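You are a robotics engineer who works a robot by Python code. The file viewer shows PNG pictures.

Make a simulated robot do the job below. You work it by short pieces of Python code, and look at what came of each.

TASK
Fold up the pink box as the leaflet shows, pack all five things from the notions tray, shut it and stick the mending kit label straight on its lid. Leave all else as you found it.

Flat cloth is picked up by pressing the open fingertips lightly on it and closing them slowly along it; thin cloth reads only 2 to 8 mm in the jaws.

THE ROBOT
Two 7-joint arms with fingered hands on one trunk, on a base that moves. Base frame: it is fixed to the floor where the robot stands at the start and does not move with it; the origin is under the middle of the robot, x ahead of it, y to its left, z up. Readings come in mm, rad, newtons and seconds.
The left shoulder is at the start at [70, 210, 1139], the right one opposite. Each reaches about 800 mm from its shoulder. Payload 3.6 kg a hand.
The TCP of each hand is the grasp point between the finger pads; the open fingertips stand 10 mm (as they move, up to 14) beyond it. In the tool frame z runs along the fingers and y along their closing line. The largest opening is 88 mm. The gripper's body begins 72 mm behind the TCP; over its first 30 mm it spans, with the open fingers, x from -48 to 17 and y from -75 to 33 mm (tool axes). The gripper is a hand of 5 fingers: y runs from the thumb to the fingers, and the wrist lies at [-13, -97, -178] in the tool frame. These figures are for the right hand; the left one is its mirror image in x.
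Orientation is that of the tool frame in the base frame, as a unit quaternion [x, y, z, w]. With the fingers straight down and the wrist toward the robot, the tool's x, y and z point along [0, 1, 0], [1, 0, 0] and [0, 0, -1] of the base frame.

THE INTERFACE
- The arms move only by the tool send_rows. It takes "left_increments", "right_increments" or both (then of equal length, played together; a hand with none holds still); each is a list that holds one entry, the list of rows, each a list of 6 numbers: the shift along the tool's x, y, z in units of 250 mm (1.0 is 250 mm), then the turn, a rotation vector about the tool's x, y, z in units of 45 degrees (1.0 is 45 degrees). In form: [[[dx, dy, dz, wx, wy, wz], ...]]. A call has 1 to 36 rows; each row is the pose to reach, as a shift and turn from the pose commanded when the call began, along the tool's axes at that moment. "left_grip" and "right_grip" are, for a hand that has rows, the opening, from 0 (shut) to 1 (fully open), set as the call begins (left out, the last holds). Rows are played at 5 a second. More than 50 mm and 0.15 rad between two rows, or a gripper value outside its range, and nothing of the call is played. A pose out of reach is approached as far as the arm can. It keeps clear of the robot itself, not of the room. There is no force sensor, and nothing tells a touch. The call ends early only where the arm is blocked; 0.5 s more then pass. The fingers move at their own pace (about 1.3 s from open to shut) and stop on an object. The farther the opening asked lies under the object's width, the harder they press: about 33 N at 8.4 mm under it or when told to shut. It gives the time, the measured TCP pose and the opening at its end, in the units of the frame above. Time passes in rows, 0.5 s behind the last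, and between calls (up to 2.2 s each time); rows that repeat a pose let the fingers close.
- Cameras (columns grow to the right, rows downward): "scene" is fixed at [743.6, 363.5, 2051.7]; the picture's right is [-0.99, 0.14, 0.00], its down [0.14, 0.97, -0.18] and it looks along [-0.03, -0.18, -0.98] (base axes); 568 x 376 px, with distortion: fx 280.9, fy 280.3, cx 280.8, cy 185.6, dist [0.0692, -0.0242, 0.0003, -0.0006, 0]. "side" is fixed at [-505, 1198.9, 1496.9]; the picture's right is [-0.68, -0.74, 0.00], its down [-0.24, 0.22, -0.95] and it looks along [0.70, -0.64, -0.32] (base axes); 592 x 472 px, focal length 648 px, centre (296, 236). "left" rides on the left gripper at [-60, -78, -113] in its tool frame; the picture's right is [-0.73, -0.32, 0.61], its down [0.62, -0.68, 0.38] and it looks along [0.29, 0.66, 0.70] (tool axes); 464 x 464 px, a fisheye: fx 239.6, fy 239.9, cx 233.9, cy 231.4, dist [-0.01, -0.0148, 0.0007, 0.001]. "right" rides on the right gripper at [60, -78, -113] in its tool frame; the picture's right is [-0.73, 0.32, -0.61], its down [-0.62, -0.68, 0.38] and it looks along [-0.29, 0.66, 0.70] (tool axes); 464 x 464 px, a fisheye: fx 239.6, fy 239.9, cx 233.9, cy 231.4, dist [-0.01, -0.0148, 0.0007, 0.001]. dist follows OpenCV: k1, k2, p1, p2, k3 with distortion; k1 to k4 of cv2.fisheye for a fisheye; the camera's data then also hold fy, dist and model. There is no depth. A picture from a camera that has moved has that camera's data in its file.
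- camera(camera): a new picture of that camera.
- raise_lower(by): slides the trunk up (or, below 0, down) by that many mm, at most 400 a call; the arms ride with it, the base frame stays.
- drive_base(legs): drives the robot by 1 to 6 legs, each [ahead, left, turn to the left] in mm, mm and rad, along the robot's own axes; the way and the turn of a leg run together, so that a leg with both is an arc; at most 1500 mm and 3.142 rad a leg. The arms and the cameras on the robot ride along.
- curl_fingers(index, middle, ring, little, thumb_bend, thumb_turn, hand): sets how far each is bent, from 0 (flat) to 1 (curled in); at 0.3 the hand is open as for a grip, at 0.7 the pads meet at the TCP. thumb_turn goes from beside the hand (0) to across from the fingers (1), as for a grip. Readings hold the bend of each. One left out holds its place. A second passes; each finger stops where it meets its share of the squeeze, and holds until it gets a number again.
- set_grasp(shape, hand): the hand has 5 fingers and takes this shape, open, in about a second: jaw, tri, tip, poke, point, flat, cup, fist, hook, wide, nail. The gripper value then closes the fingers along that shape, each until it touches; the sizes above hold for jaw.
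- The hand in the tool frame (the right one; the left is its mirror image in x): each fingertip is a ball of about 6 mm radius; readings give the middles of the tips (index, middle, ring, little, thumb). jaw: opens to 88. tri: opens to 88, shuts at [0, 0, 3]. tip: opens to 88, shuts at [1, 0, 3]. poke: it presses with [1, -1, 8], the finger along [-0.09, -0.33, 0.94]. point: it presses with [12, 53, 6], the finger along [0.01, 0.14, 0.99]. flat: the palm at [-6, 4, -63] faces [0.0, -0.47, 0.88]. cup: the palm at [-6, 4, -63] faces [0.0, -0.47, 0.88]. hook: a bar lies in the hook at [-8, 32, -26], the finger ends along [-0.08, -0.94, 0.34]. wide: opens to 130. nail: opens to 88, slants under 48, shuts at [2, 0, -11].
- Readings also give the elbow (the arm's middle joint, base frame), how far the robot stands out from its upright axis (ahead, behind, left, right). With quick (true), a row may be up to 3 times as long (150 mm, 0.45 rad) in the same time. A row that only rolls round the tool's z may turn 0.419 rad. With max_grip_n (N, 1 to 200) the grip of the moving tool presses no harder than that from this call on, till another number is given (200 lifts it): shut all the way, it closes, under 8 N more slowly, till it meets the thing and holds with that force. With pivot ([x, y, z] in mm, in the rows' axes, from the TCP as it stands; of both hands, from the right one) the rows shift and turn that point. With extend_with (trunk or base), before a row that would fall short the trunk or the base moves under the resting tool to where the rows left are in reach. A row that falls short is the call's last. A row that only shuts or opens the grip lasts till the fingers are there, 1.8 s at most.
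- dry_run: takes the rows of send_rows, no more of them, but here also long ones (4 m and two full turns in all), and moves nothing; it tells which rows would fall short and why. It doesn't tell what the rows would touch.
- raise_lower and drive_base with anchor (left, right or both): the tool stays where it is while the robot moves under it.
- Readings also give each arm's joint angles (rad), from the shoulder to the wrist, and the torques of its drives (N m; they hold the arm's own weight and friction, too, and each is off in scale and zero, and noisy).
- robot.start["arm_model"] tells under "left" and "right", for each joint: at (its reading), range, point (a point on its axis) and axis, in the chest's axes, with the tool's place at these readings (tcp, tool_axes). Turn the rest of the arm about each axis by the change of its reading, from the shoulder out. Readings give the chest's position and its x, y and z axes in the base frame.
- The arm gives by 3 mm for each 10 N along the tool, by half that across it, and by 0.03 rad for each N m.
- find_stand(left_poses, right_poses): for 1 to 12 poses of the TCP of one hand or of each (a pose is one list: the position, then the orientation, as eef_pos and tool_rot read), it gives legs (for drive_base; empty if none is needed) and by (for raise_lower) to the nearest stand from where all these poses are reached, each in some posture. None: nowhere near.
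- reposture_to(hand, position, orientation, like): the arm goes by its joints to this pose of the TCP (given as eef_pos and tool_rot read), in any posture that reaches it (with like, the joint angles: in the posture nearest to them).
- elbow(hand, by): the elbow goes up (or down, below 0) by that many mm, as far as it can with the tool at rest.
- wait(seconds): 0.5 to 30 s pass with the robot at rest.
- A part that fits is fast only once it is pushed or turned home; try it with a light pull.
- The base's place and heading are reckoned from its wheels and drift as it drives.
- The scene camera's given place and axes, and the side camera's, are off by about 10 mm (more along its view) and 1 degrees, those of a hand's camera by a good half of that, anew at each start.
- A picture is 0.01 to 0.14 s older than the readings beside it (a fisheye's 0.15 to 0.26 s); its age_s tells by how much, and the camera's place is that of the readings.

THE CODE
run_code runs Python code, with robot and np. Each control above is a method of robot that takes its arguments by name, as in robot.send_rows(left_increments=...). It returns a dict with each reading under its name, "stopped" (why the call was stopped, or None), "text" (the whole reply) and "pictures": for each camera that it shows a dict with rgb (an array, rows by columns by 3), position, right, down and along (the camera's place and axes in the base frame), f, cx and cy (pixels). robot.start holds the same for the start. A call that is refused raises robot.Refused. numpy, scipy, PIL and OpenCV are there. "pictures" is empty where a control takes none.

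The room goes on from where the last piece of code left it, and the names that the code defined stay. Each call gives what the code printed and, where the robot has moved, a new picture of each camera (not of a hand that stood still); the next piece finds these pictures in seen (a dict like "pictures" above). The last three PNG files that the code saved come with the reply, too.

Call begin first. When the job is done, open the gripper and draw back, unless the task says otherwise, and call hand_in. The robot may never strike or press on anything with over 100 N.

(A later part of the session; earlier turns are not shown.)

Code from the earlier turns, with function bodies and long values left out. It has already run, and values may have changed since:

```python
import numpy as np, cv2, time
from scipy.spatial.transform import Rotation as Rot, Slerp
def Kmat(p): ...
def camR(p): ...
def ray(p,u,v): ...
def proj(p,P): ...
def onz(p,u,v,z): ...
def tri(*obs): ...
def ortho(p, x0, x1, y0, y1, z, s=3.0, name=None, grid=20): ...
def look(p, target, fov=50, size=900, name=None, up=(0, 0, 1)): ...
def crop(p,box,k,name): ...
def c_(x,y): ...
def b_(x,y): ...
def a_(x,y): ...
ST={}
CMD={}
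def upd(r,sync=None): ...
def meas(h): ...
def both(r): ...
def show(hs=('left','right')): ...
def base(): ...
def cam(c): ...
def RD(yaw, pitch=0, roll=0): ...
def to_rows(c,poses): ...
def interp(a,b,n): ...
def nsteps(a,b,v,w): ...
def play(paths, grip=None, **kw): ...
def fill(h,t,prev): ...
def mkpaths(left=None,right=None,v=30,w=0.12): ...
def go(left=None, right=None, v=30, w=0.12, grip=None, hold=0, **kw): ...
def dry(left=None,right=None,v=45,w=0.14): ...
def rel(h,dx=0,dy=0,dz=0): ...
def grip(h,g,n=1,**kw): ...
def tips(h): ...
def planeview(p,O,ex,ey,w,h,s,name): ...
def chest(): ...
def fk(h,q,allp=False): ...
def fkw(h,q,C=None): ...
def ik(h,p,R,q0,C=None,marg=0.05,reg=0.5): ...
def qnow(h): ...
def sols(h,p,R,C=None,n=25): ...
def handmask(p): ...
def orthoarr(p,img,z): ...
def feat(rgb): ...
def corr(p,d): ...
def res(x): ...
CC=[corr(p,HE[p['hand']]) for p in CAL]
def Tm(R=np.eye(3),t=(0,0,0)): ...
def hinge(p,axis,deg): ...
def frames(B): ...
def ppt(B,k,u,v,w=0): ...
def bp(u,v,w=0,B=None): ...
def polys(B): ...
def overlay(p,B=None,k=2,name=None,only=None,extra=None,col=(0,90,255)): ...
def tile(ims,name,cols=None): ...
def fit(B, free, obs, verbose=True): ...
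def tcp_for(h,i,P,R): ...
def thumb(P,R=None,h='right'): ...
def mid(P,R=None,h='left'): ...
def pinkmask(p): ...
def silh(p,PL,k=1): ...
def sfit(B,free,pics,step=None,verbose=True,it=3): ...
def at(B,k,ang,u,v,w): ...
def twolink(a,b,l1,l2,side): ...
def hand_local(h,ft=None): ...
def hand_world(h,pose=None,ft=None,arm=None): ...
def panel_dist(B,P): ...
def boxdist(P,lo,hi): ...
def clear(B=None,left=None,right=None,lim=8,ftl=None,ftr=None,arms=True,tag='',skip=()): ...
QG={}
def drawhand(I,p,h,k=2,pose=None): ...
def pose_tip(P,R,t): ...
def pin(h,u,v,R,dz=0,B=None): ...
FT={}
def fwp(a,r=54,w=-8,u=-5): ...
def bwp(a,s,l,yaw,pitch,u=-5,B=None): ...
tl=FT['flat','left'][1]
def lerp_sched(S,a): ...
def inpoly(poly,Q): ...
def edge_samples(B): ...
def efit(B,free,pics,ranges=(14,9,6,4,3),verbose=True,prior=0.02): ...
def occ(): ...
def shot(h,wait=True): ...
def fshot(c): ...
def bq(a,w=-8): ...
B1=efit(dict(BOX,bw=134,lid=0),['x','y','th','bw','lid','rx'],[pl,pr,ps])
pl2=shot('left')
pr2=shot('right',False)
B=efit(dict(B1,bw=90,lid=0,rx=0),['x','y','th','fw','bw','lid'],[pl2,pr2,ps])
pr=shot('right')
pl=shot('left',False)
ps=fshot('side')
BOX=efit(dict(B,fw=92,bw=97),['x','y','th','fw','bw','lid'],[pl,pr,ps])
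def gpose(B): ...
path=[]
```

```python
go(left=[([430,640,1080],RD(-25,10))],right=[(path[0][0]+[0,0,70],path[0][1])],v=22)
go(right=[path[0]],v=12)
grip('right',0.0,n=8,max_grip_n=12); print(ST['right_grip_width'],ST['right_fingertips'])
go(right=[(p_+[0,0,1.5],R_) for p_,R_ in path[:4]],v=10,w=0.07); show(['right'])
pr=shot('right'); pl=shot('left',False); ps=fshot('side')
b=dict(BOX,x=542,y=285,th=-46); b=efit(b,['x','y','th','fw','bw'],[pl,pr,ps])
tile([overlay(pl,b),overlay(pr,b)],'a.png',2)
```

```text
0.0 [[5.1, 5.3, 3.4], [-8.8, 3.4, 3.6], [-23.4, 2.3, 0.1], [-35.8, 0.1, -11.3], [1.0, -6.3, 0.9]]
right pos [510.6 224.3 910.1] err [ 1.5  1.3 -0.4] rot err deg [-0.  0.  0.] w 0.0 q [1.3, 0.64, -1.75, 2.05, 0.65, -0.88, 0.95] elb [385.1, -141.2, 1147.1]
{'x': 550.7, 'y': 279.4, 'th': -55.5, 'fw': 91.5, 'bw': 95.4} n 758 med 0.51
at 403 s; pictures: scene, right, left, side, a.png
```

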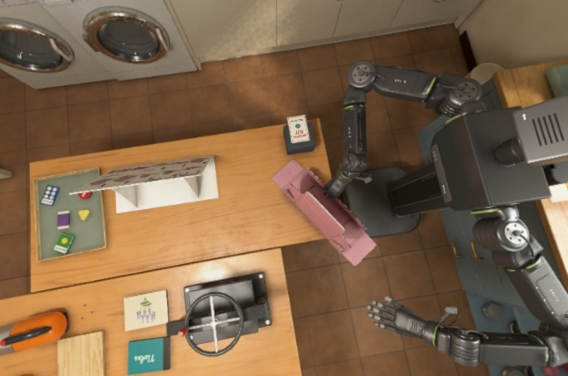

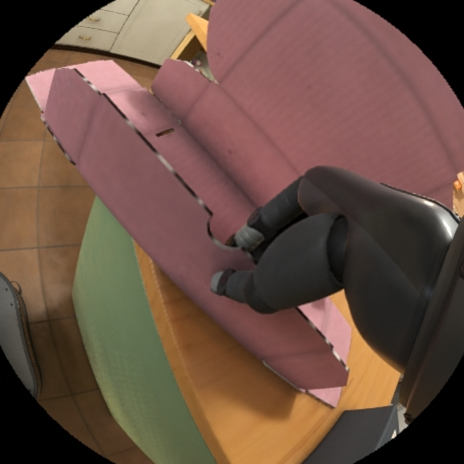

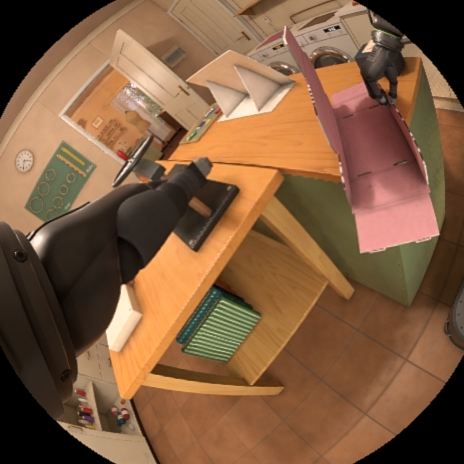

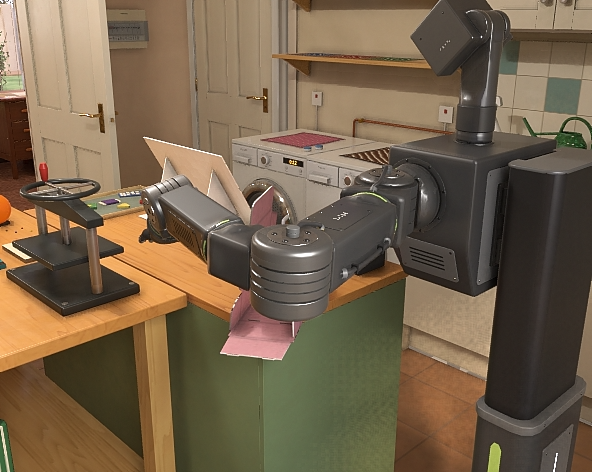

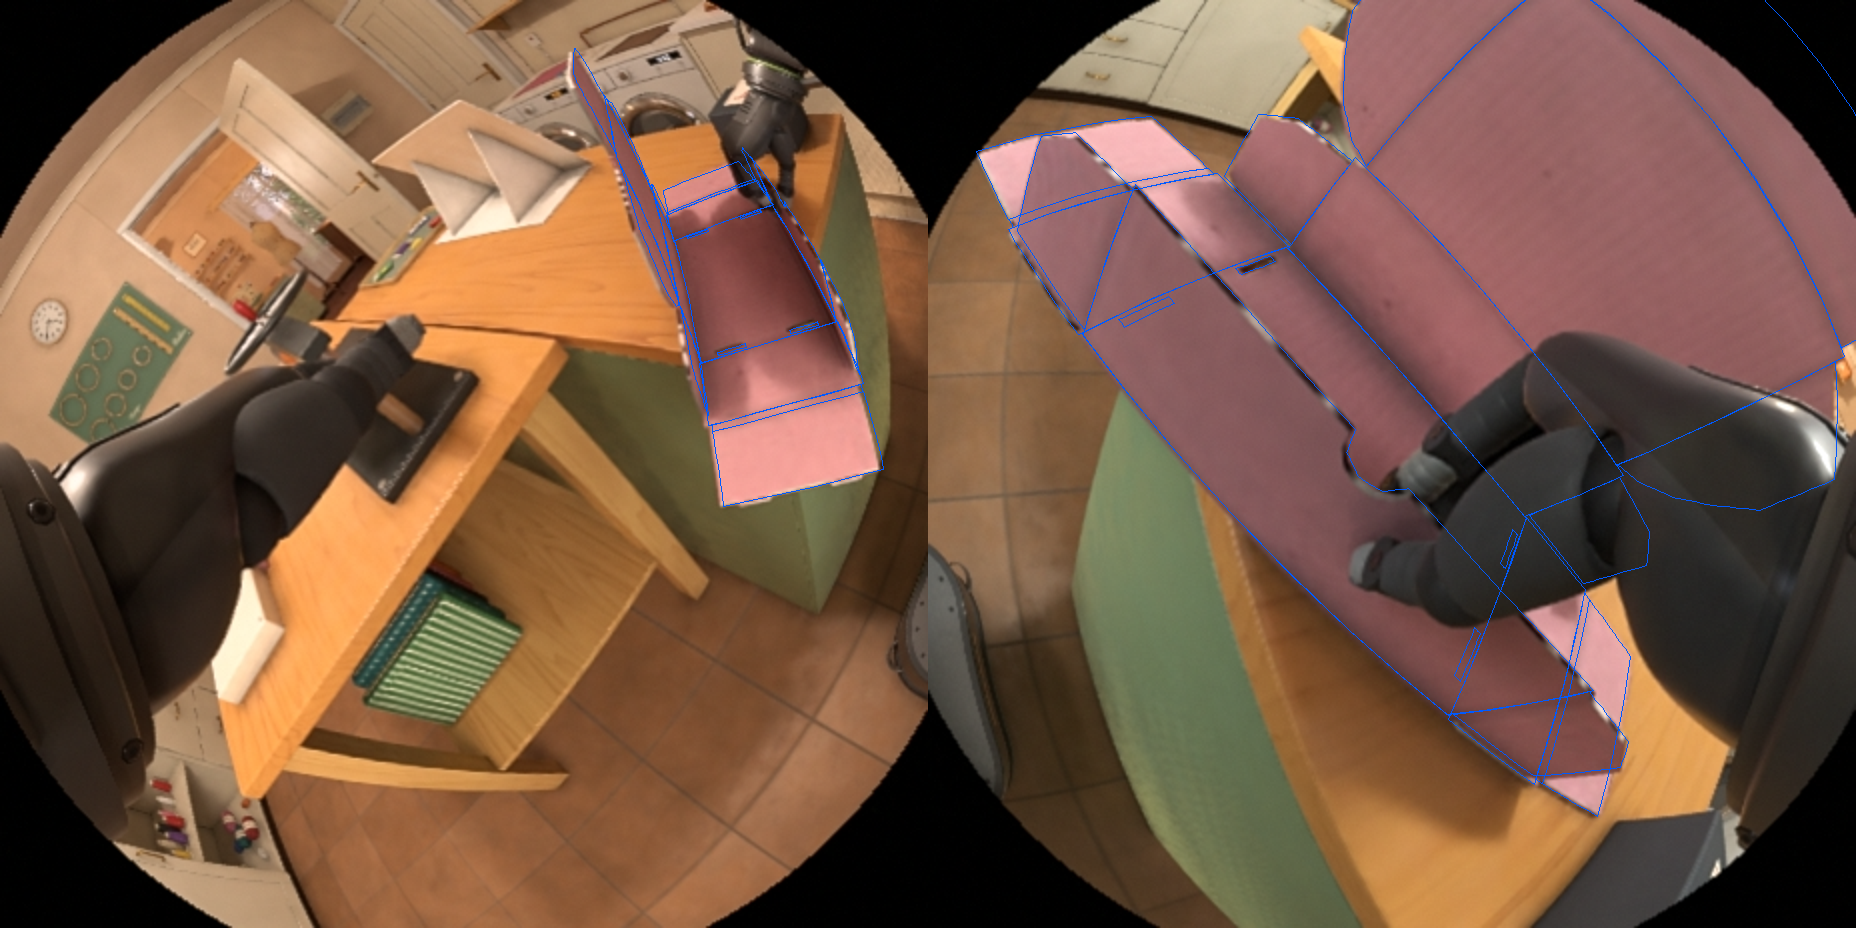

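```python
def carry(h,b0,b1,dz=0):
    p,R=CMD[h]; dR=Rot.from_euler('z',b1['th']-b0['th'],degrees=True); c0=np.array([b0['x'],b0['y'],0]); c1=np.array([b1['x'],b1['y'],dz])
    return (c1+dR.apply(p-c0),dR*R)
wps=[carry('right',b,dict(x=x,y=y,th=t)) for x,y,t in ((547,294,-62),(543,296,-76),(539,295,-90))]
go(right=wps,v=8,w=0.06); show(['right'])
go(right=[rel('right',0,0,-1.5)])
grip('right',0.5,n=6)
go(right=[rel('right',0,0,60),([440,170,1040],RD(20,0))],v=15)
go(left=[([470,520,1040],RD(-35,5))],v=20)
pr=shot('right'); pl=shot('left',False); ps=fshot('side')
BOX=efit(dict(b,x=539,y=295,th=-90),['x','y','th','fw','bw','lid'],[pl,pr,ps])
tile([overlay(pl,BOX),overlay(pr,BOX)],'a.png',2)
```

```text
right pos [472.1 271.9 909.9] err [-0.7 -0.2 -0.6] rot err deg [-0.2 -0.   0.1] w 0.0 q [1.51, 0.22, -2.01, 2.07, 0.59, -1.4, 1.94] elb [432.5, -21.5, 1193.3]
{'x': 537.0, 'y': 293.8, 'th': -90.1, 'fw': 90.7, 'bw': 97.2, 'lid': -0.5} n 1131 med 0.49
at 415 s; pictures: scene, right, left, side, a.png
```

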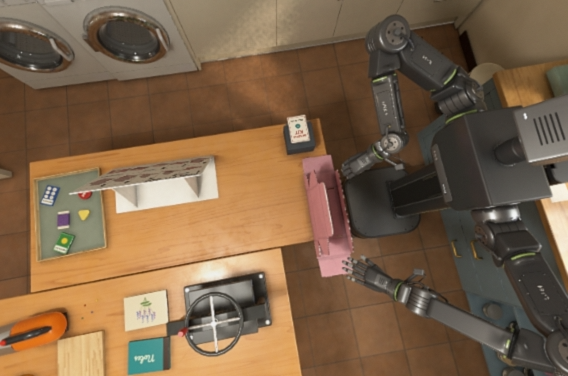

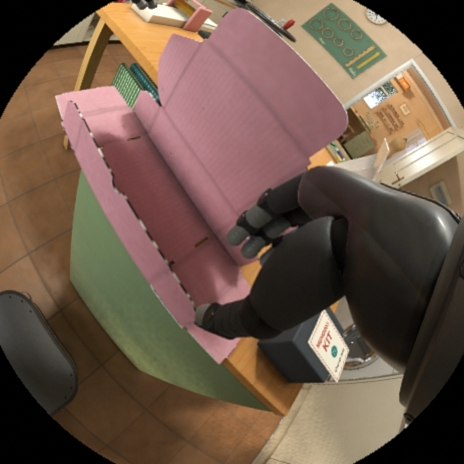

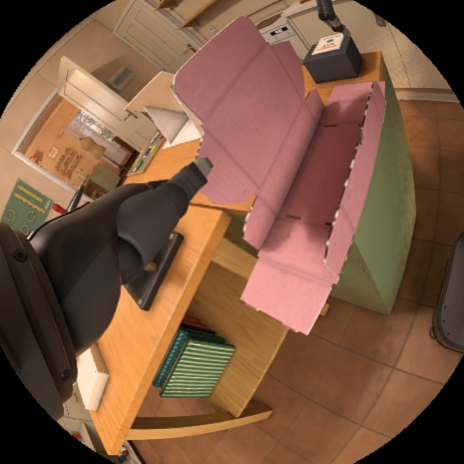

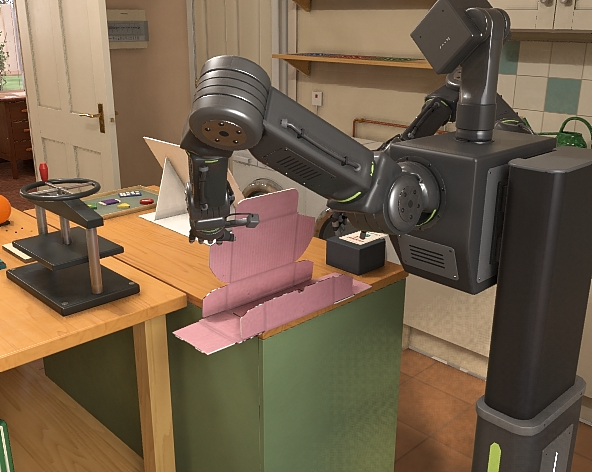

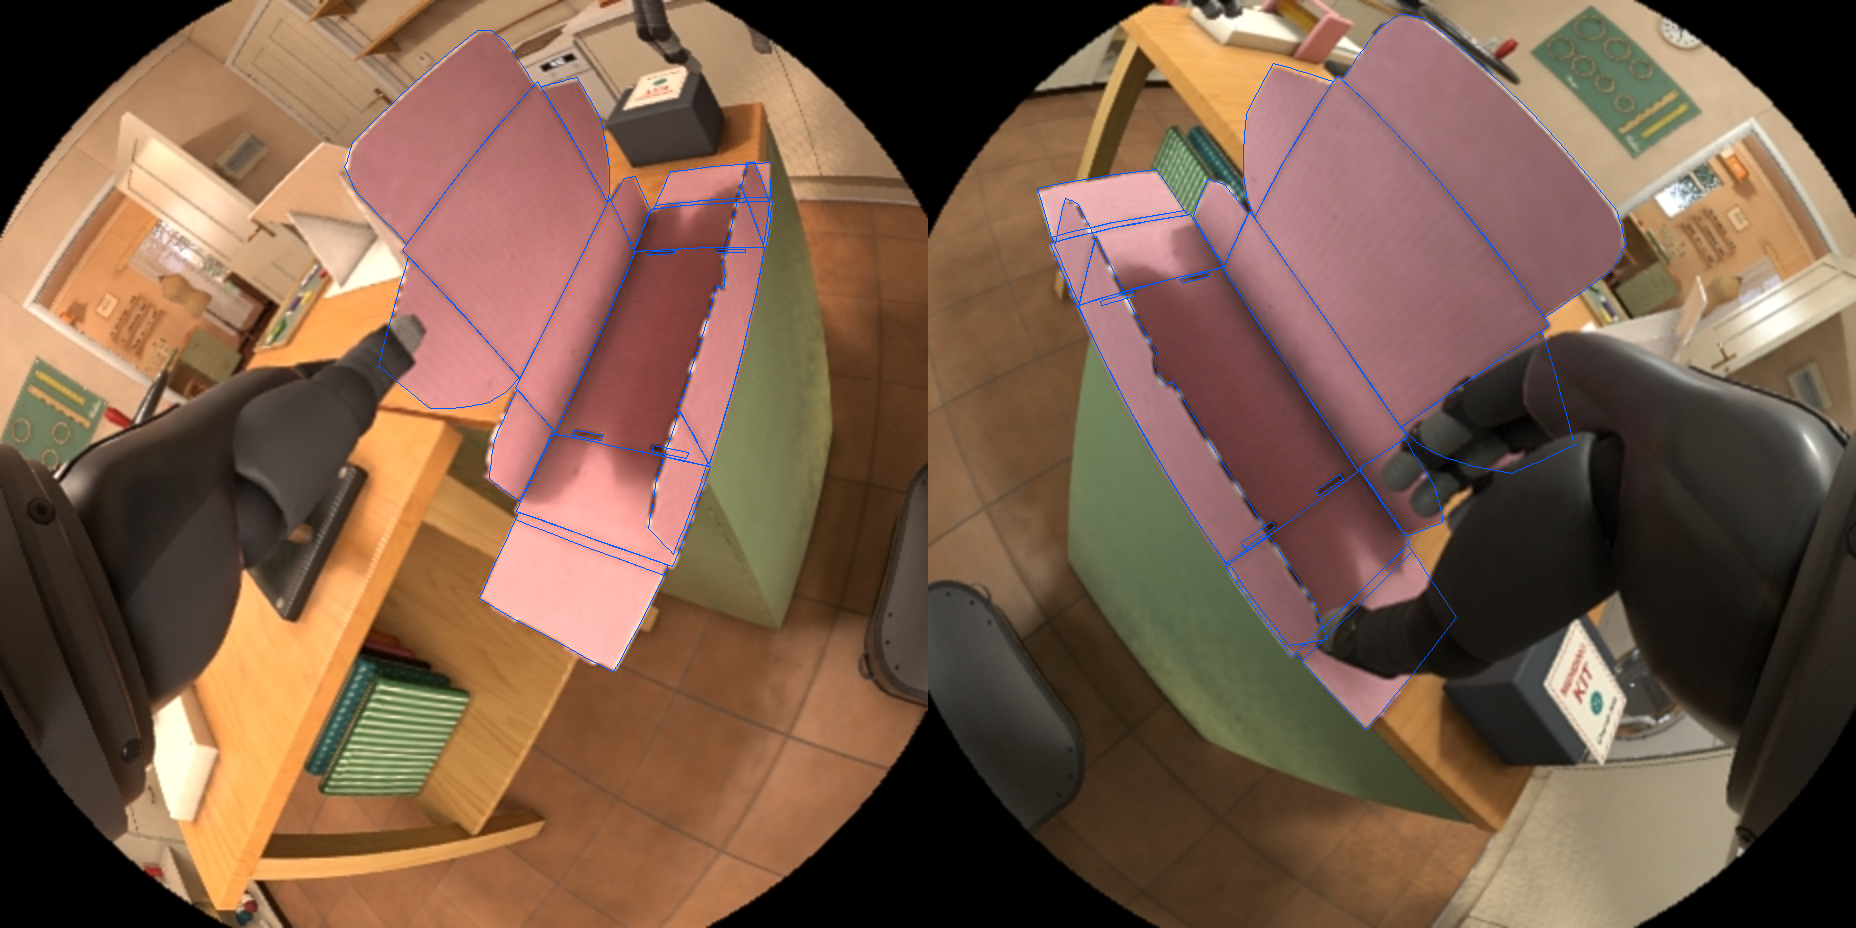

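```python
r=both(robot.drive_base(legs=[[-10,60,0]])); base()
upd(robot.set_grasp(shape='poke',hand='right')); upd(robot.set_grasp(shape='point',hand='left')); upd(robot.wait(seconds=0.7))
print(ST['left_fingertips']); FT['point','left']=np.array(ST['left_fingertips']); FT['point','right']=FT['point','left']*[-1,1,1]
pr=shot('right'); pl=shot('left',False)
BOX=efit(BOX,['x','y','th','fw','bw','lid'],[pl,pr])
def earp(h,k,a,yaw,pitch,r=48,hh=44,w=-7.5,B=None):
    sg=-1 if k[2]=='N' else 1; sv=-1 if k[1]=='f' else 1
    return pose_tip(at(B or BOX,k,a,sg*(104.5+r),sv*(68+hh),w),RD(yaw,pitch),FT['point',h][0])
Rp=RD(35,10); pp=pin('right',25,5,Rp)
for a in (-12,30,60,90,130): clear(dict(BOX,efN=max(a,0)),left=earp('left','efN',a,-75,25),right=pp,tag=('f',a),skip=('base','table'),lim=10)
for a in (-12,30,60,90,130): clear(dict(BOX,efN=90,ebN=max(a,0)),left=earp('left','ebN',a,-88,30),right=pp,tag=('b',a),skip=('base','table'),lim=10)
```

```text
t 416.6 base [50.5, 289.8, 0.008] chest [50.6, 293.4, 1227.8] out [502.0, 267.0, 544.0, 446.0] trunk [-762.0, 178.0]
[[-12.5, 53.4, -0.5], [8.4, -6.4, -48.3], [21.0, -7.8, -51.7], [31.1, -7.9, -56.1], [-15.2, 26.7, -22.3]]
{'x': 537.7, 'y': 294.6, 'th': -90.2, 'fw': 91.0, 'bw': 97.2, 'lid': -0.3} n 714 med 0.49
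('f', -12) hands 174 (ixT/cam) L-efN:ixT=10,ix3=10
('f', 30) hands 163 (ixT/ix1) L-efN:ixT=0,ix3=2,ix2=6
('f', 60) hands 142 (ixT/ix1) L-efN:ixT=0,ix3=4,ix2=8
('f', 90) hands 117 (ixT/ix1) L-efN:ixT=0,ix3=4,ix2=8
('f', 130) hands 89 (ixT/ix1) L-efN:ixT=0,ix3=3,ix2=5
('b', -12) hands 162 (ixT/ix1) left IK err 133 q [-1.1, 2.52, 0.17, 1.8, -1.74, -0.61, 2.95] | L-ebN:ixT=10
('b', 30) hands 152 (ixT/ix1) left IK err 94 q [-1.1, 2.52, 0.18, 1.63, 0.8, 0.77, 0.53] | L-ebN:ixT=0,ix3=4,ix2=8
('b', 60) hands 135 (ixT/ix1) L-ebN:ixT=0,ix3=5
('b', 90) hands 112 (ixT/ix1) left IK err 89 q [-1.1, 2.52, 0.21, 1.74, 0.85, 0.7, 0.46] | L-ebN:ixT=0,ix3=5,ix2=10
('b', 130) hands 80 (ixT/ix1) left IK err 112 q [-1.1, 2.52, 0.25, 1.95, -1.72, -0.53, 2.95] | L-ebN:ixT=0,ix3=3,ix2=5 | L-dN:rg0=9
at 420 s; pictures: scene, right, left, side
```

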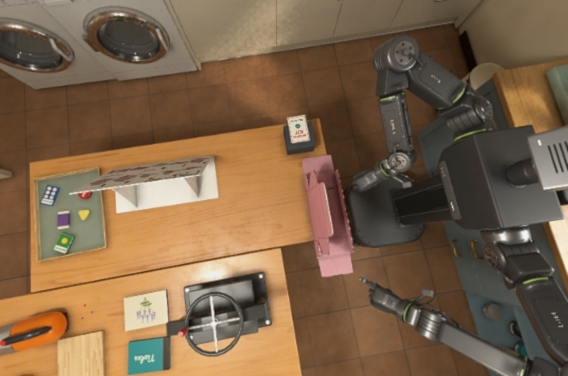

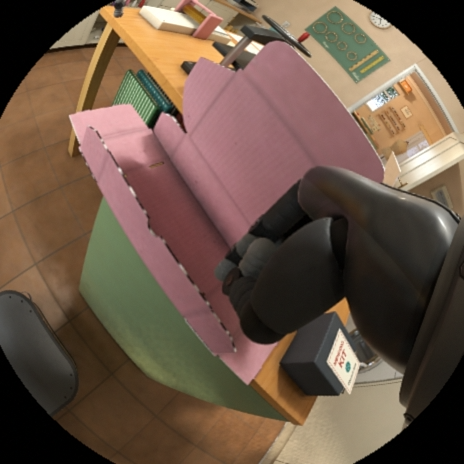

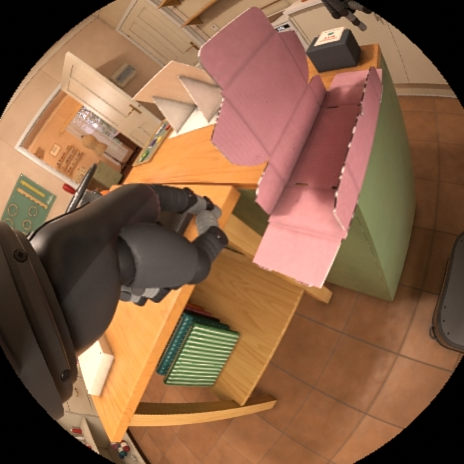

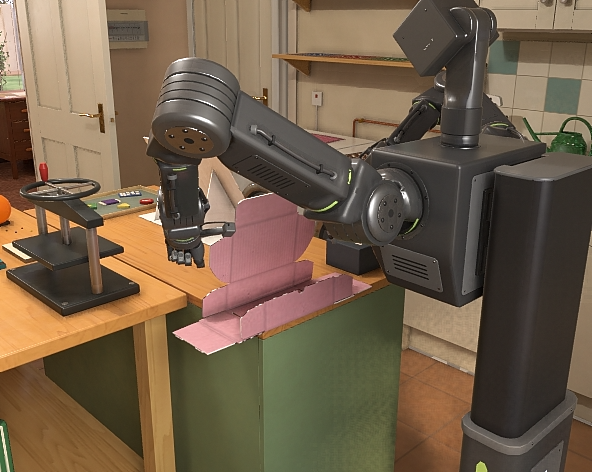

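```python
show()
QG.update(left=np.array([1.4,0.9,-1.8,1.8,0.7,-0.3,0.5]),right=np.array([1.4,0.7,-1.8,1.8,0.9,-0.7,0.7]))
both(robot.elbow(hand='left',by=-120)); show(['left'])
go(right=[pin('right',25,-5,Rp,110),pin('right',25,5,Rp,10)],v=18); go(right=[pin('right',25,5,Rp,-7)],v=5)
s0=earp('left','efN',-22,-75,25)
go(left=[(s0[0]+[-10,20,70],s0[1]),s0],v=22)
go(left=[earp('left','efN',a,-75,25) for a in range(-5,131,9)],v=8,hold=1); show()
pl=shot('left'); pr=shot('right',False)
B1=efit(dict(BOX,efN=125),['x','y','th','fw','efN'],[pl,pr])
go(left=[earp('left','efN',a,-75,25) for a in range(120,49,-14)],v=10)
go(left=[rel('left',0,30,20),([520,500,1010],RD(-70,0))],v=20)
pl2=shot('left'); pr2=shot('right',False)
B=efit(dict(B1,efN=85,fw=91),['x','y','th','fw','efN'],[pl2,pr2])
tile([overlay(pl,B1),overlay(pr,B1),overlay(pl2,B),overlay(pr2,B)],'a.png',2)
```

```text
left pos [ 457.6  582.1 1041.1] err [-1.4 -1.2  2. ] rot err deg [ 0.2 -0.   0. ] w 0.0 q [-0.14, 2.19, -0.28, 2.3, -1.22, 0.13, 3.03] elb [169.1, 755.8, 1390.4]
right pos [ 429.1  230.5 1039.4] err [-0.2 -1.2 -0.4] rot err deg [ 0.2  0.  -0. ] w 0.0 q [2.05, 0.65, -2.09, 2.5, 0.93, -1.13, 1.7] elb [358.5, -81.5, 1332.7]
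left pos [ 457.6  582.2 1041.1] err [0. 0. 0.] rot err deg [0. 0. 0.] w 0.0 q [-0.14, 2.19, -0.28, 2.3, -1.22, 0.13, 3.03] elb [169.1, 755.8, 1390.4]
left pos [512.6 423.8 882.6] err [ 0.7 -0.1 -0.6] rot err deg [-0.1 -0.1  0.1] w 0.0 q [0.43, 0.86, -0.74, 1.71, -1.28, 0.81, 1.97] elb [224.2, 718.8, 1041.4]
right pos [542.4 265.5 868.3] err [ 0.3 -1.3  4.1] rot err deg [-0.1  0.1  0.1] w 0.0 q [1.49, 0.54, -2.16, 1.9, 0.22, -0.7, 1.59] elb [395.1, -54.7, 1189.8]
{'x': 541.8, 'y': 282.2, 'th': -92.3, 'fw': 87.7, 'efN': 116.3} n 477 med 0.77
{'x': 541.9, 'y': 283.1, 'th': -92.4, 'fw': 87.2, 'efN': 88.5} n 547 med 0.49
at 438 s; pictures: scene, right, left, side, a.png
```

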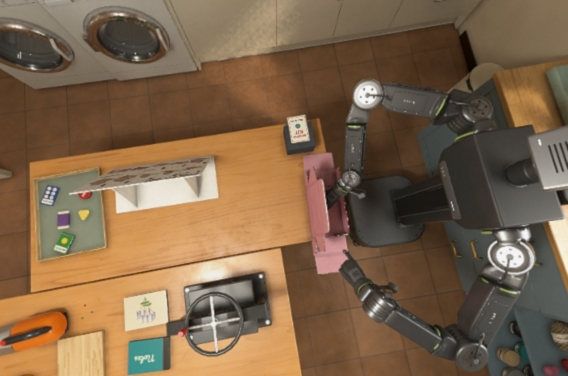

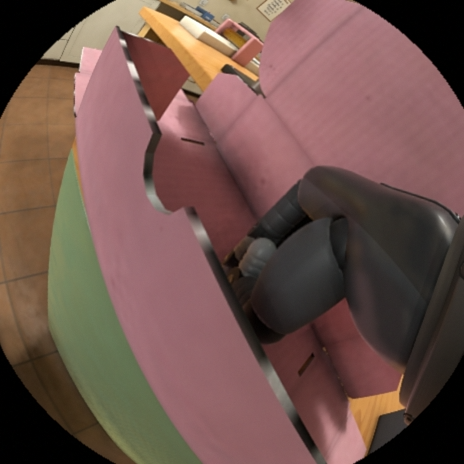

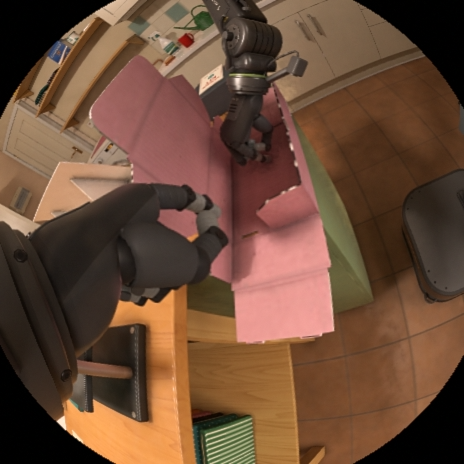

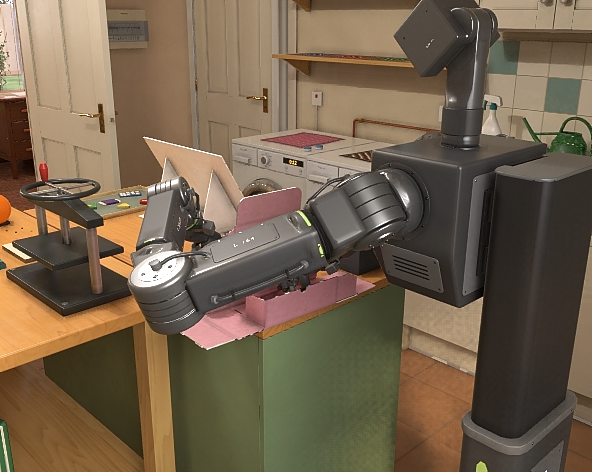

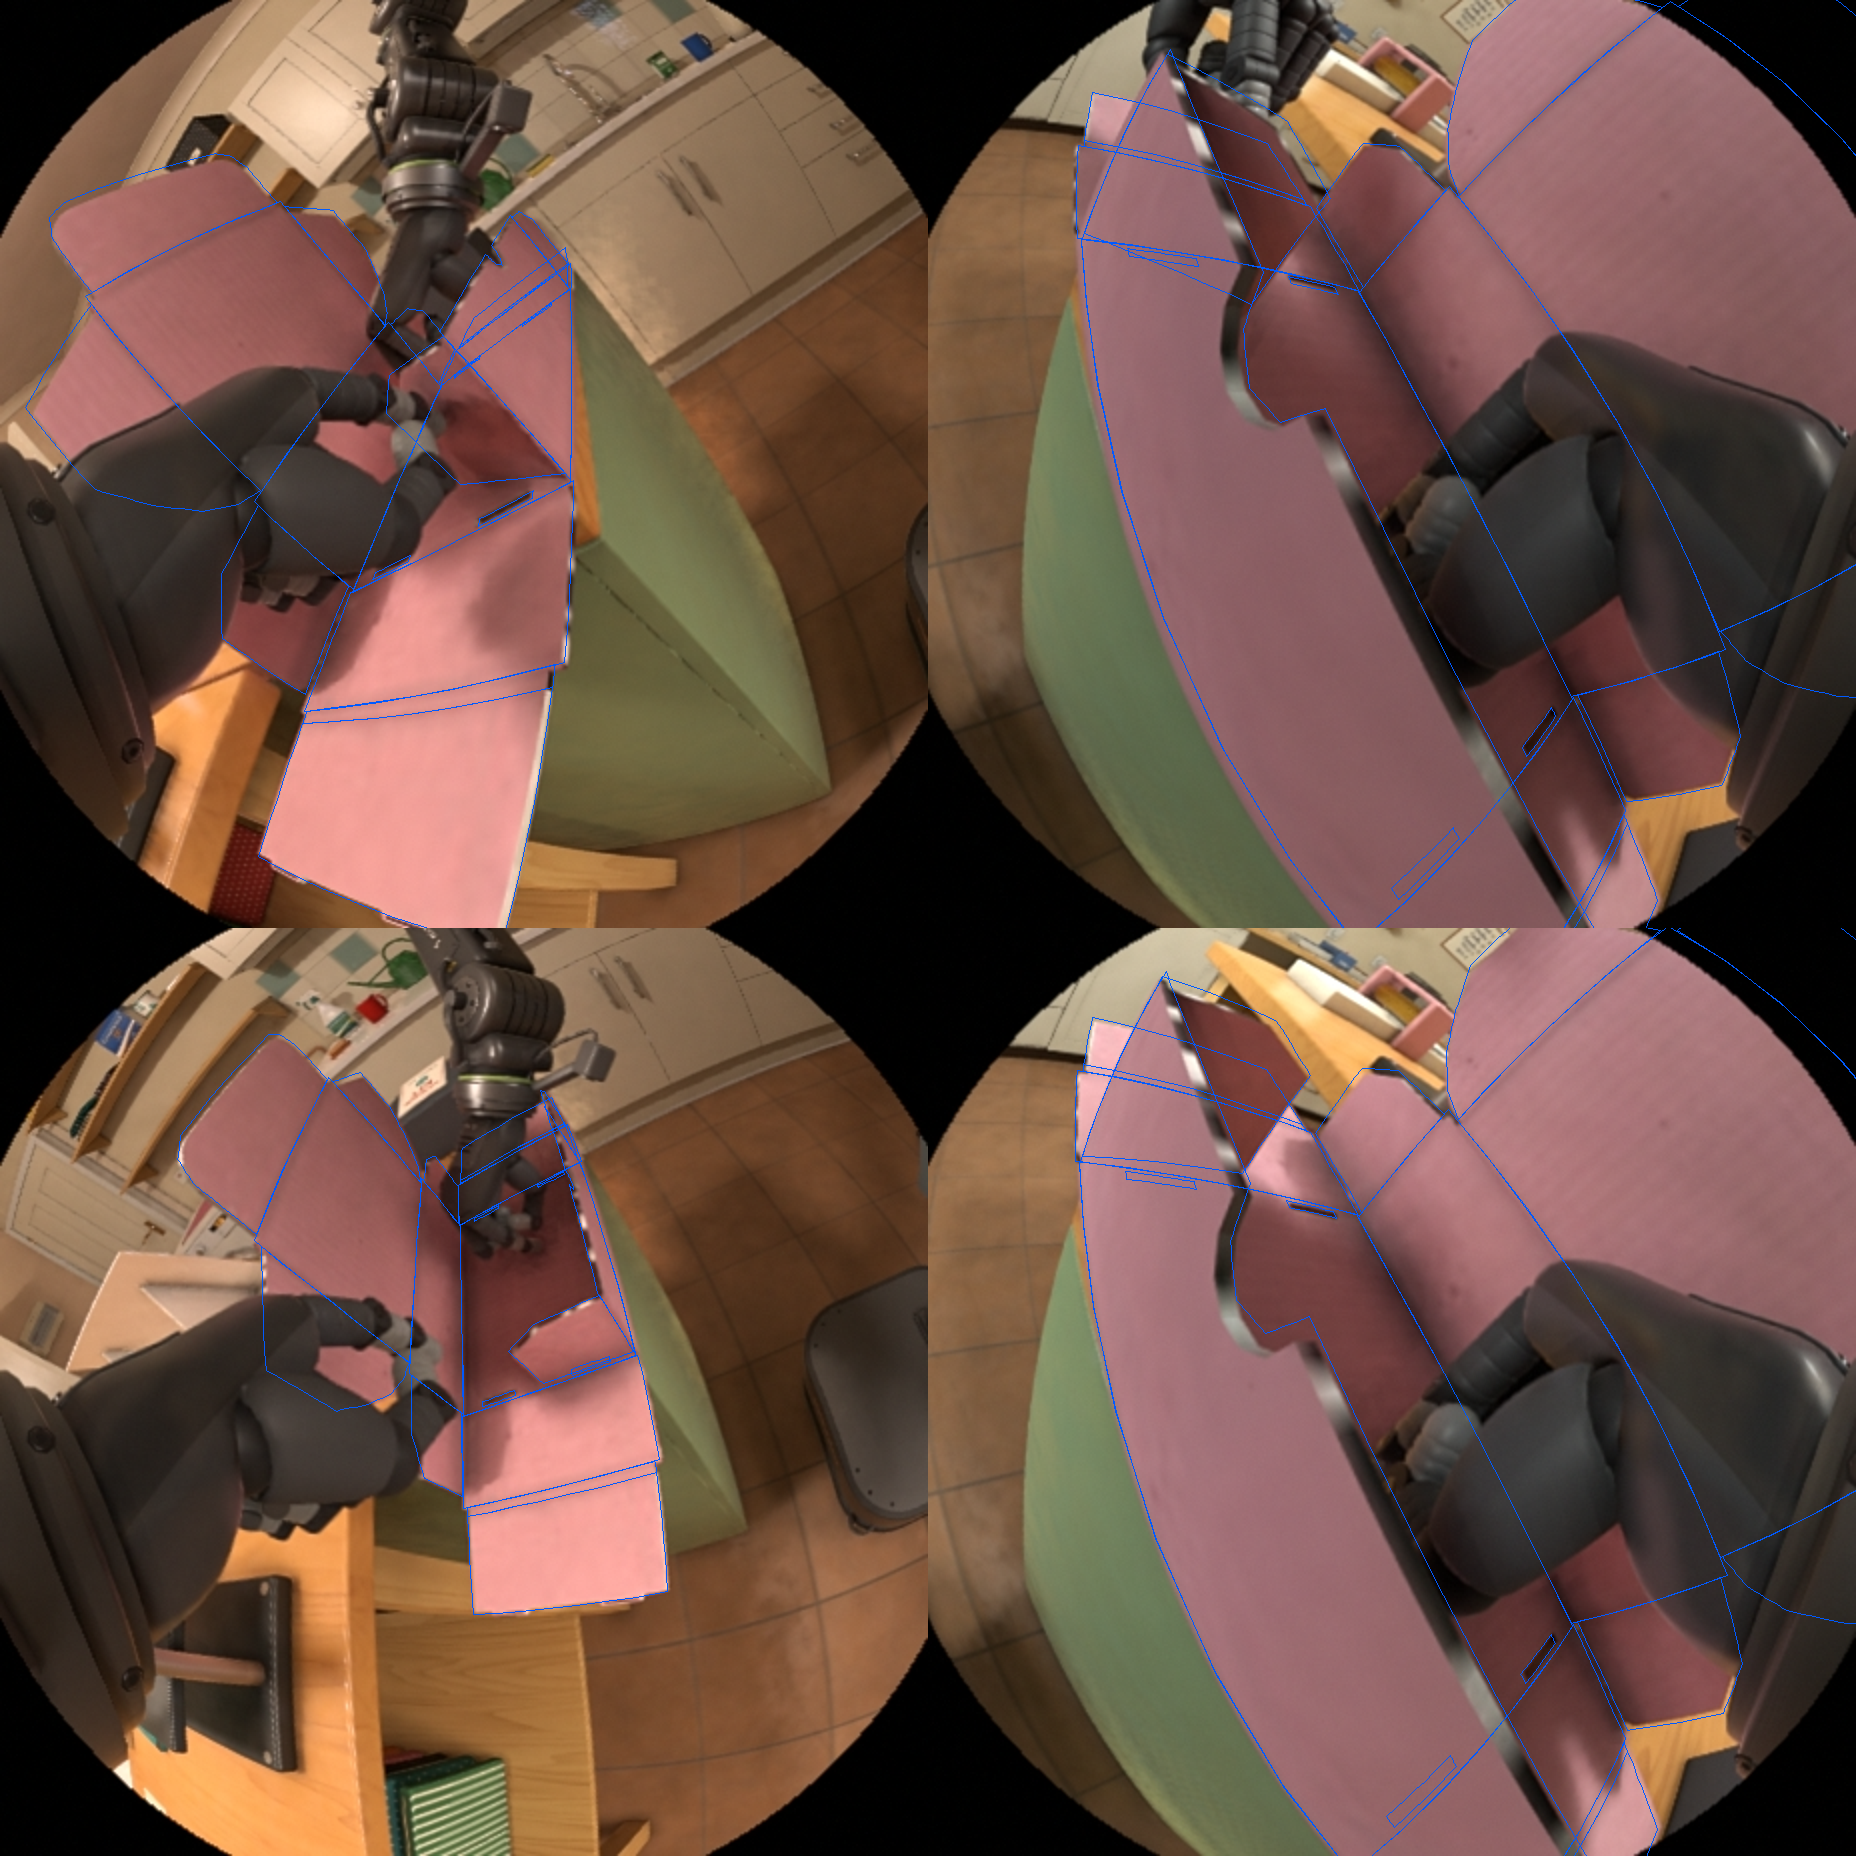

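```python
BOX=B
go(right=[rel('right',0,0,-3)],v=4); show(['right'])
s0=earp('left','ebN',-24,-88,30)
pre=[(s0[0]+[-20,70,50],s0[1]),(s0[0]+[0,50,0],s0[1]),s0]
for w_ in pre: clear(BOX,left=w_,skip=('base','table'),lim=12)
d=dry(left=pre+[earp('left','ebN',a,-88,30) for a in range(-5,131,9)])
assert 'every row' in d['text']
go(left=pre,v=20)
go(left=[earp('left','ebN',a,-88,30) for a in range(-10,123,6)],v=8,hold=1); show()
pl=shot('left'); pr=shot('right',False)
B1=efit(dict(BOX,ebN=118),['x','y','th','fw','bw','ebN'],[pl,pr])
go(left=[earp('left','ebN',a,-88,30) for a in range(110,49,-14)],v=10)
go(left=[rel('left',0,50,0),([520,500,1010],RD(-70,0))],v=20)
pl2=shot('left'); pr2=shot('right',False)
B=efit(dict(B1,ebN=88),['x','y','th','fw','bw','lid','efN','ebN'],[pl2,pr2])
tile([overlay(pl,B1),overlay(pr,B1),overlay(pl2,B),overlay(pr2,B)],'a.png',2)
```

```text
right pos [542.2 266.  868.3] err [ 0.1 -0.8  7.1] rot err deg [-0.   0.   0.1] w 0.0 q [1.49, 0.55, -2.16, 1.9, 0.22, -0.7, 1.59] elb [396.1, -55.8, 1187.4]
 hands 220 (ixT/ix0) left IK err 6 q [1.38, 0.67, -2.04, 0.7, 0.02, 1.36, 1.12]
 hands 201 (ixT/ix1) left IK err 17 q [1.25, 0.52, -1.98, 0.48, 0.01, 1.36, 1.07]
 hands 156 (ixT/md1) left IK err 6 q [1.24, 0.42, -2.0, 0.42, 0.05, 1.36, 1.1]
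left hand would fall short: row 5, 6, 7, 8, 9 (row 5: joint 6 at its end (1 is at the shoulder); short by 6.0 mm and 0.035 rad; another posture of the arm reaches the last pose; with extend_with the robot looks for a place from which the rows are in reach)
left fingertips at the last pose, as now bent (base frame): [[568.0, 363.0, 900.0], [585.0, 437.0, 912.0], [598.0, 442.0, 915.0], [608.0, 444.0, 918.0], [564.0, 396.0, 906.0]]
Traceback (most recent call last):
  File "code55", line 8, in <module>
    assert 'every row' in d['text']
           ^^^^^^^^^^^^^^^^^^^^^^^^
AssertionError
at 439 s; pictures: scene, side
```

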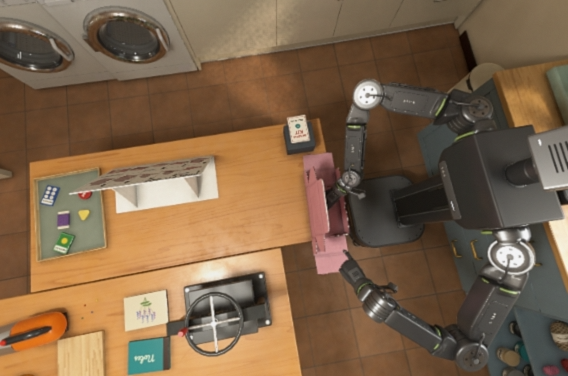

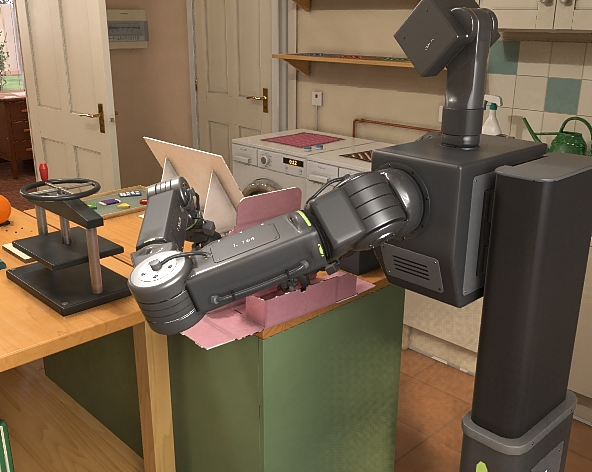

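```python
Y,PT=-68,24
s0=earp('left','ebN',-18,Y,PT,r=52,hh=40)
pre=[(s0[0]+[-10,55,40],s0[1]),(s0[0]+[0,40,0],s0[1]),s0]
for w_ in pre: clear(BOX,left=w_,skip=('base','table'),lim=12)
arc=[earp('left','ebN',a,Y-max(0,a-30)*0.15,PT,r=52 if a<40 else 49,hh=40) for a in range(-10,123,6)]
for a,w_ in list(zip(range(-10,123,6),arc))[2::4]: clear(dict(BOX,ebN=a),left=w_,skip=('base','table'),lim=10,tag=a)
d=dry(left=pre+arc)
assert 'every row' in d['text']
go(left=pre,v=20)
go(left=arc,v=8,hold=1); show()
pl=shot('left'); pr=shot('right',False)
B1=efit(dict(BOX,ebN=118),['x','y','th','fw','bw','ebN'],[pl,pr])
go(left=arc[-2:9:-2],v=10)
go(left=[rel('left',0,50,0),([520,500,1010],RD(-70,0))],v=20)
pl2=shot('left'); pr2=shot('right',False)
B=efit(dict(B1,ebN=88),['x','y','th','fw','bw','lid','efN','ebN'],[pl2,pr2])
tile([overlay(pl,B1),overlay(pr,B1),overlay(pl2,B),overlay(pr2,B)],'a.png',2)
```

```text
hands 212 (ixT/ix1) 
 hands 196 (ixT/ix1) 
 hands 160 (ixT/ix1) L-ebN:thT=7
2 hands 158 (ixT/ix1) L-ebN:ix3=0,ixT=0,ix2=1
26 hands 150 (ixT/ix1) L-ebN:ixT=0,ix3=2,ix2=4
50 hands 134 (ixT/ix1) L-ebN:ixT=1,ix3=4,ix2=7
74 hands 116 (ixT/ix1) L-ebN:ixT=1,ix3=5,ix2=9
98 hands 96 (ixT/ix1) L-ebN:ixT=1,ix3=5,ix2=8
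122 hands 76 (ixT/ix1) L-ebN:ixT=1,ix3=3,ix2=6
every row is in reach
left fingertips at the last pose, as now bent (base frame): [[565.0, 368.0, 895.0], [574.0, 443.0, 915.0], [586.0, 448.0, 918.0], [596.0, 451.0, 922.0], [557.0, 400.0, 905.0]]
left pos [572.1 426.9 877.7] err [3.4 9.9 2.9] rot err deg [-1.  -0.   0.8] w 0.0 q [0.63, 0.66, -0.75, 1.35, -1.23, 1.06, 1.8] elb [281.1, 676.4, 1035.4]
right pos [541.9 266.6 866.6] err [-0.2 -0.2  5.4] rot err deg [-0.3  0.2  0.3] w 0.0 q [1.49, 0.55, -2.16, 1.9, 0.22, -0.69, 1.59] elb [395.9, -56.3, 1185.8]
{'x': 543.5, 'y': 280.6, 'th': -94.4, 'fw': 86.8, 'bw': 97.6, 'ebN': 106.0} n 192 med 0.67
{'x': 536.6, 'y': 288.3, 'th': -95.9, 'fw': 92.2, 'bw': 86.8, 'lid': 14.2, 'efN': 97.1, 'ebN': 111.0} n 274 med 0.82
at 454 s; pictures: scene, left, side, a.png
```

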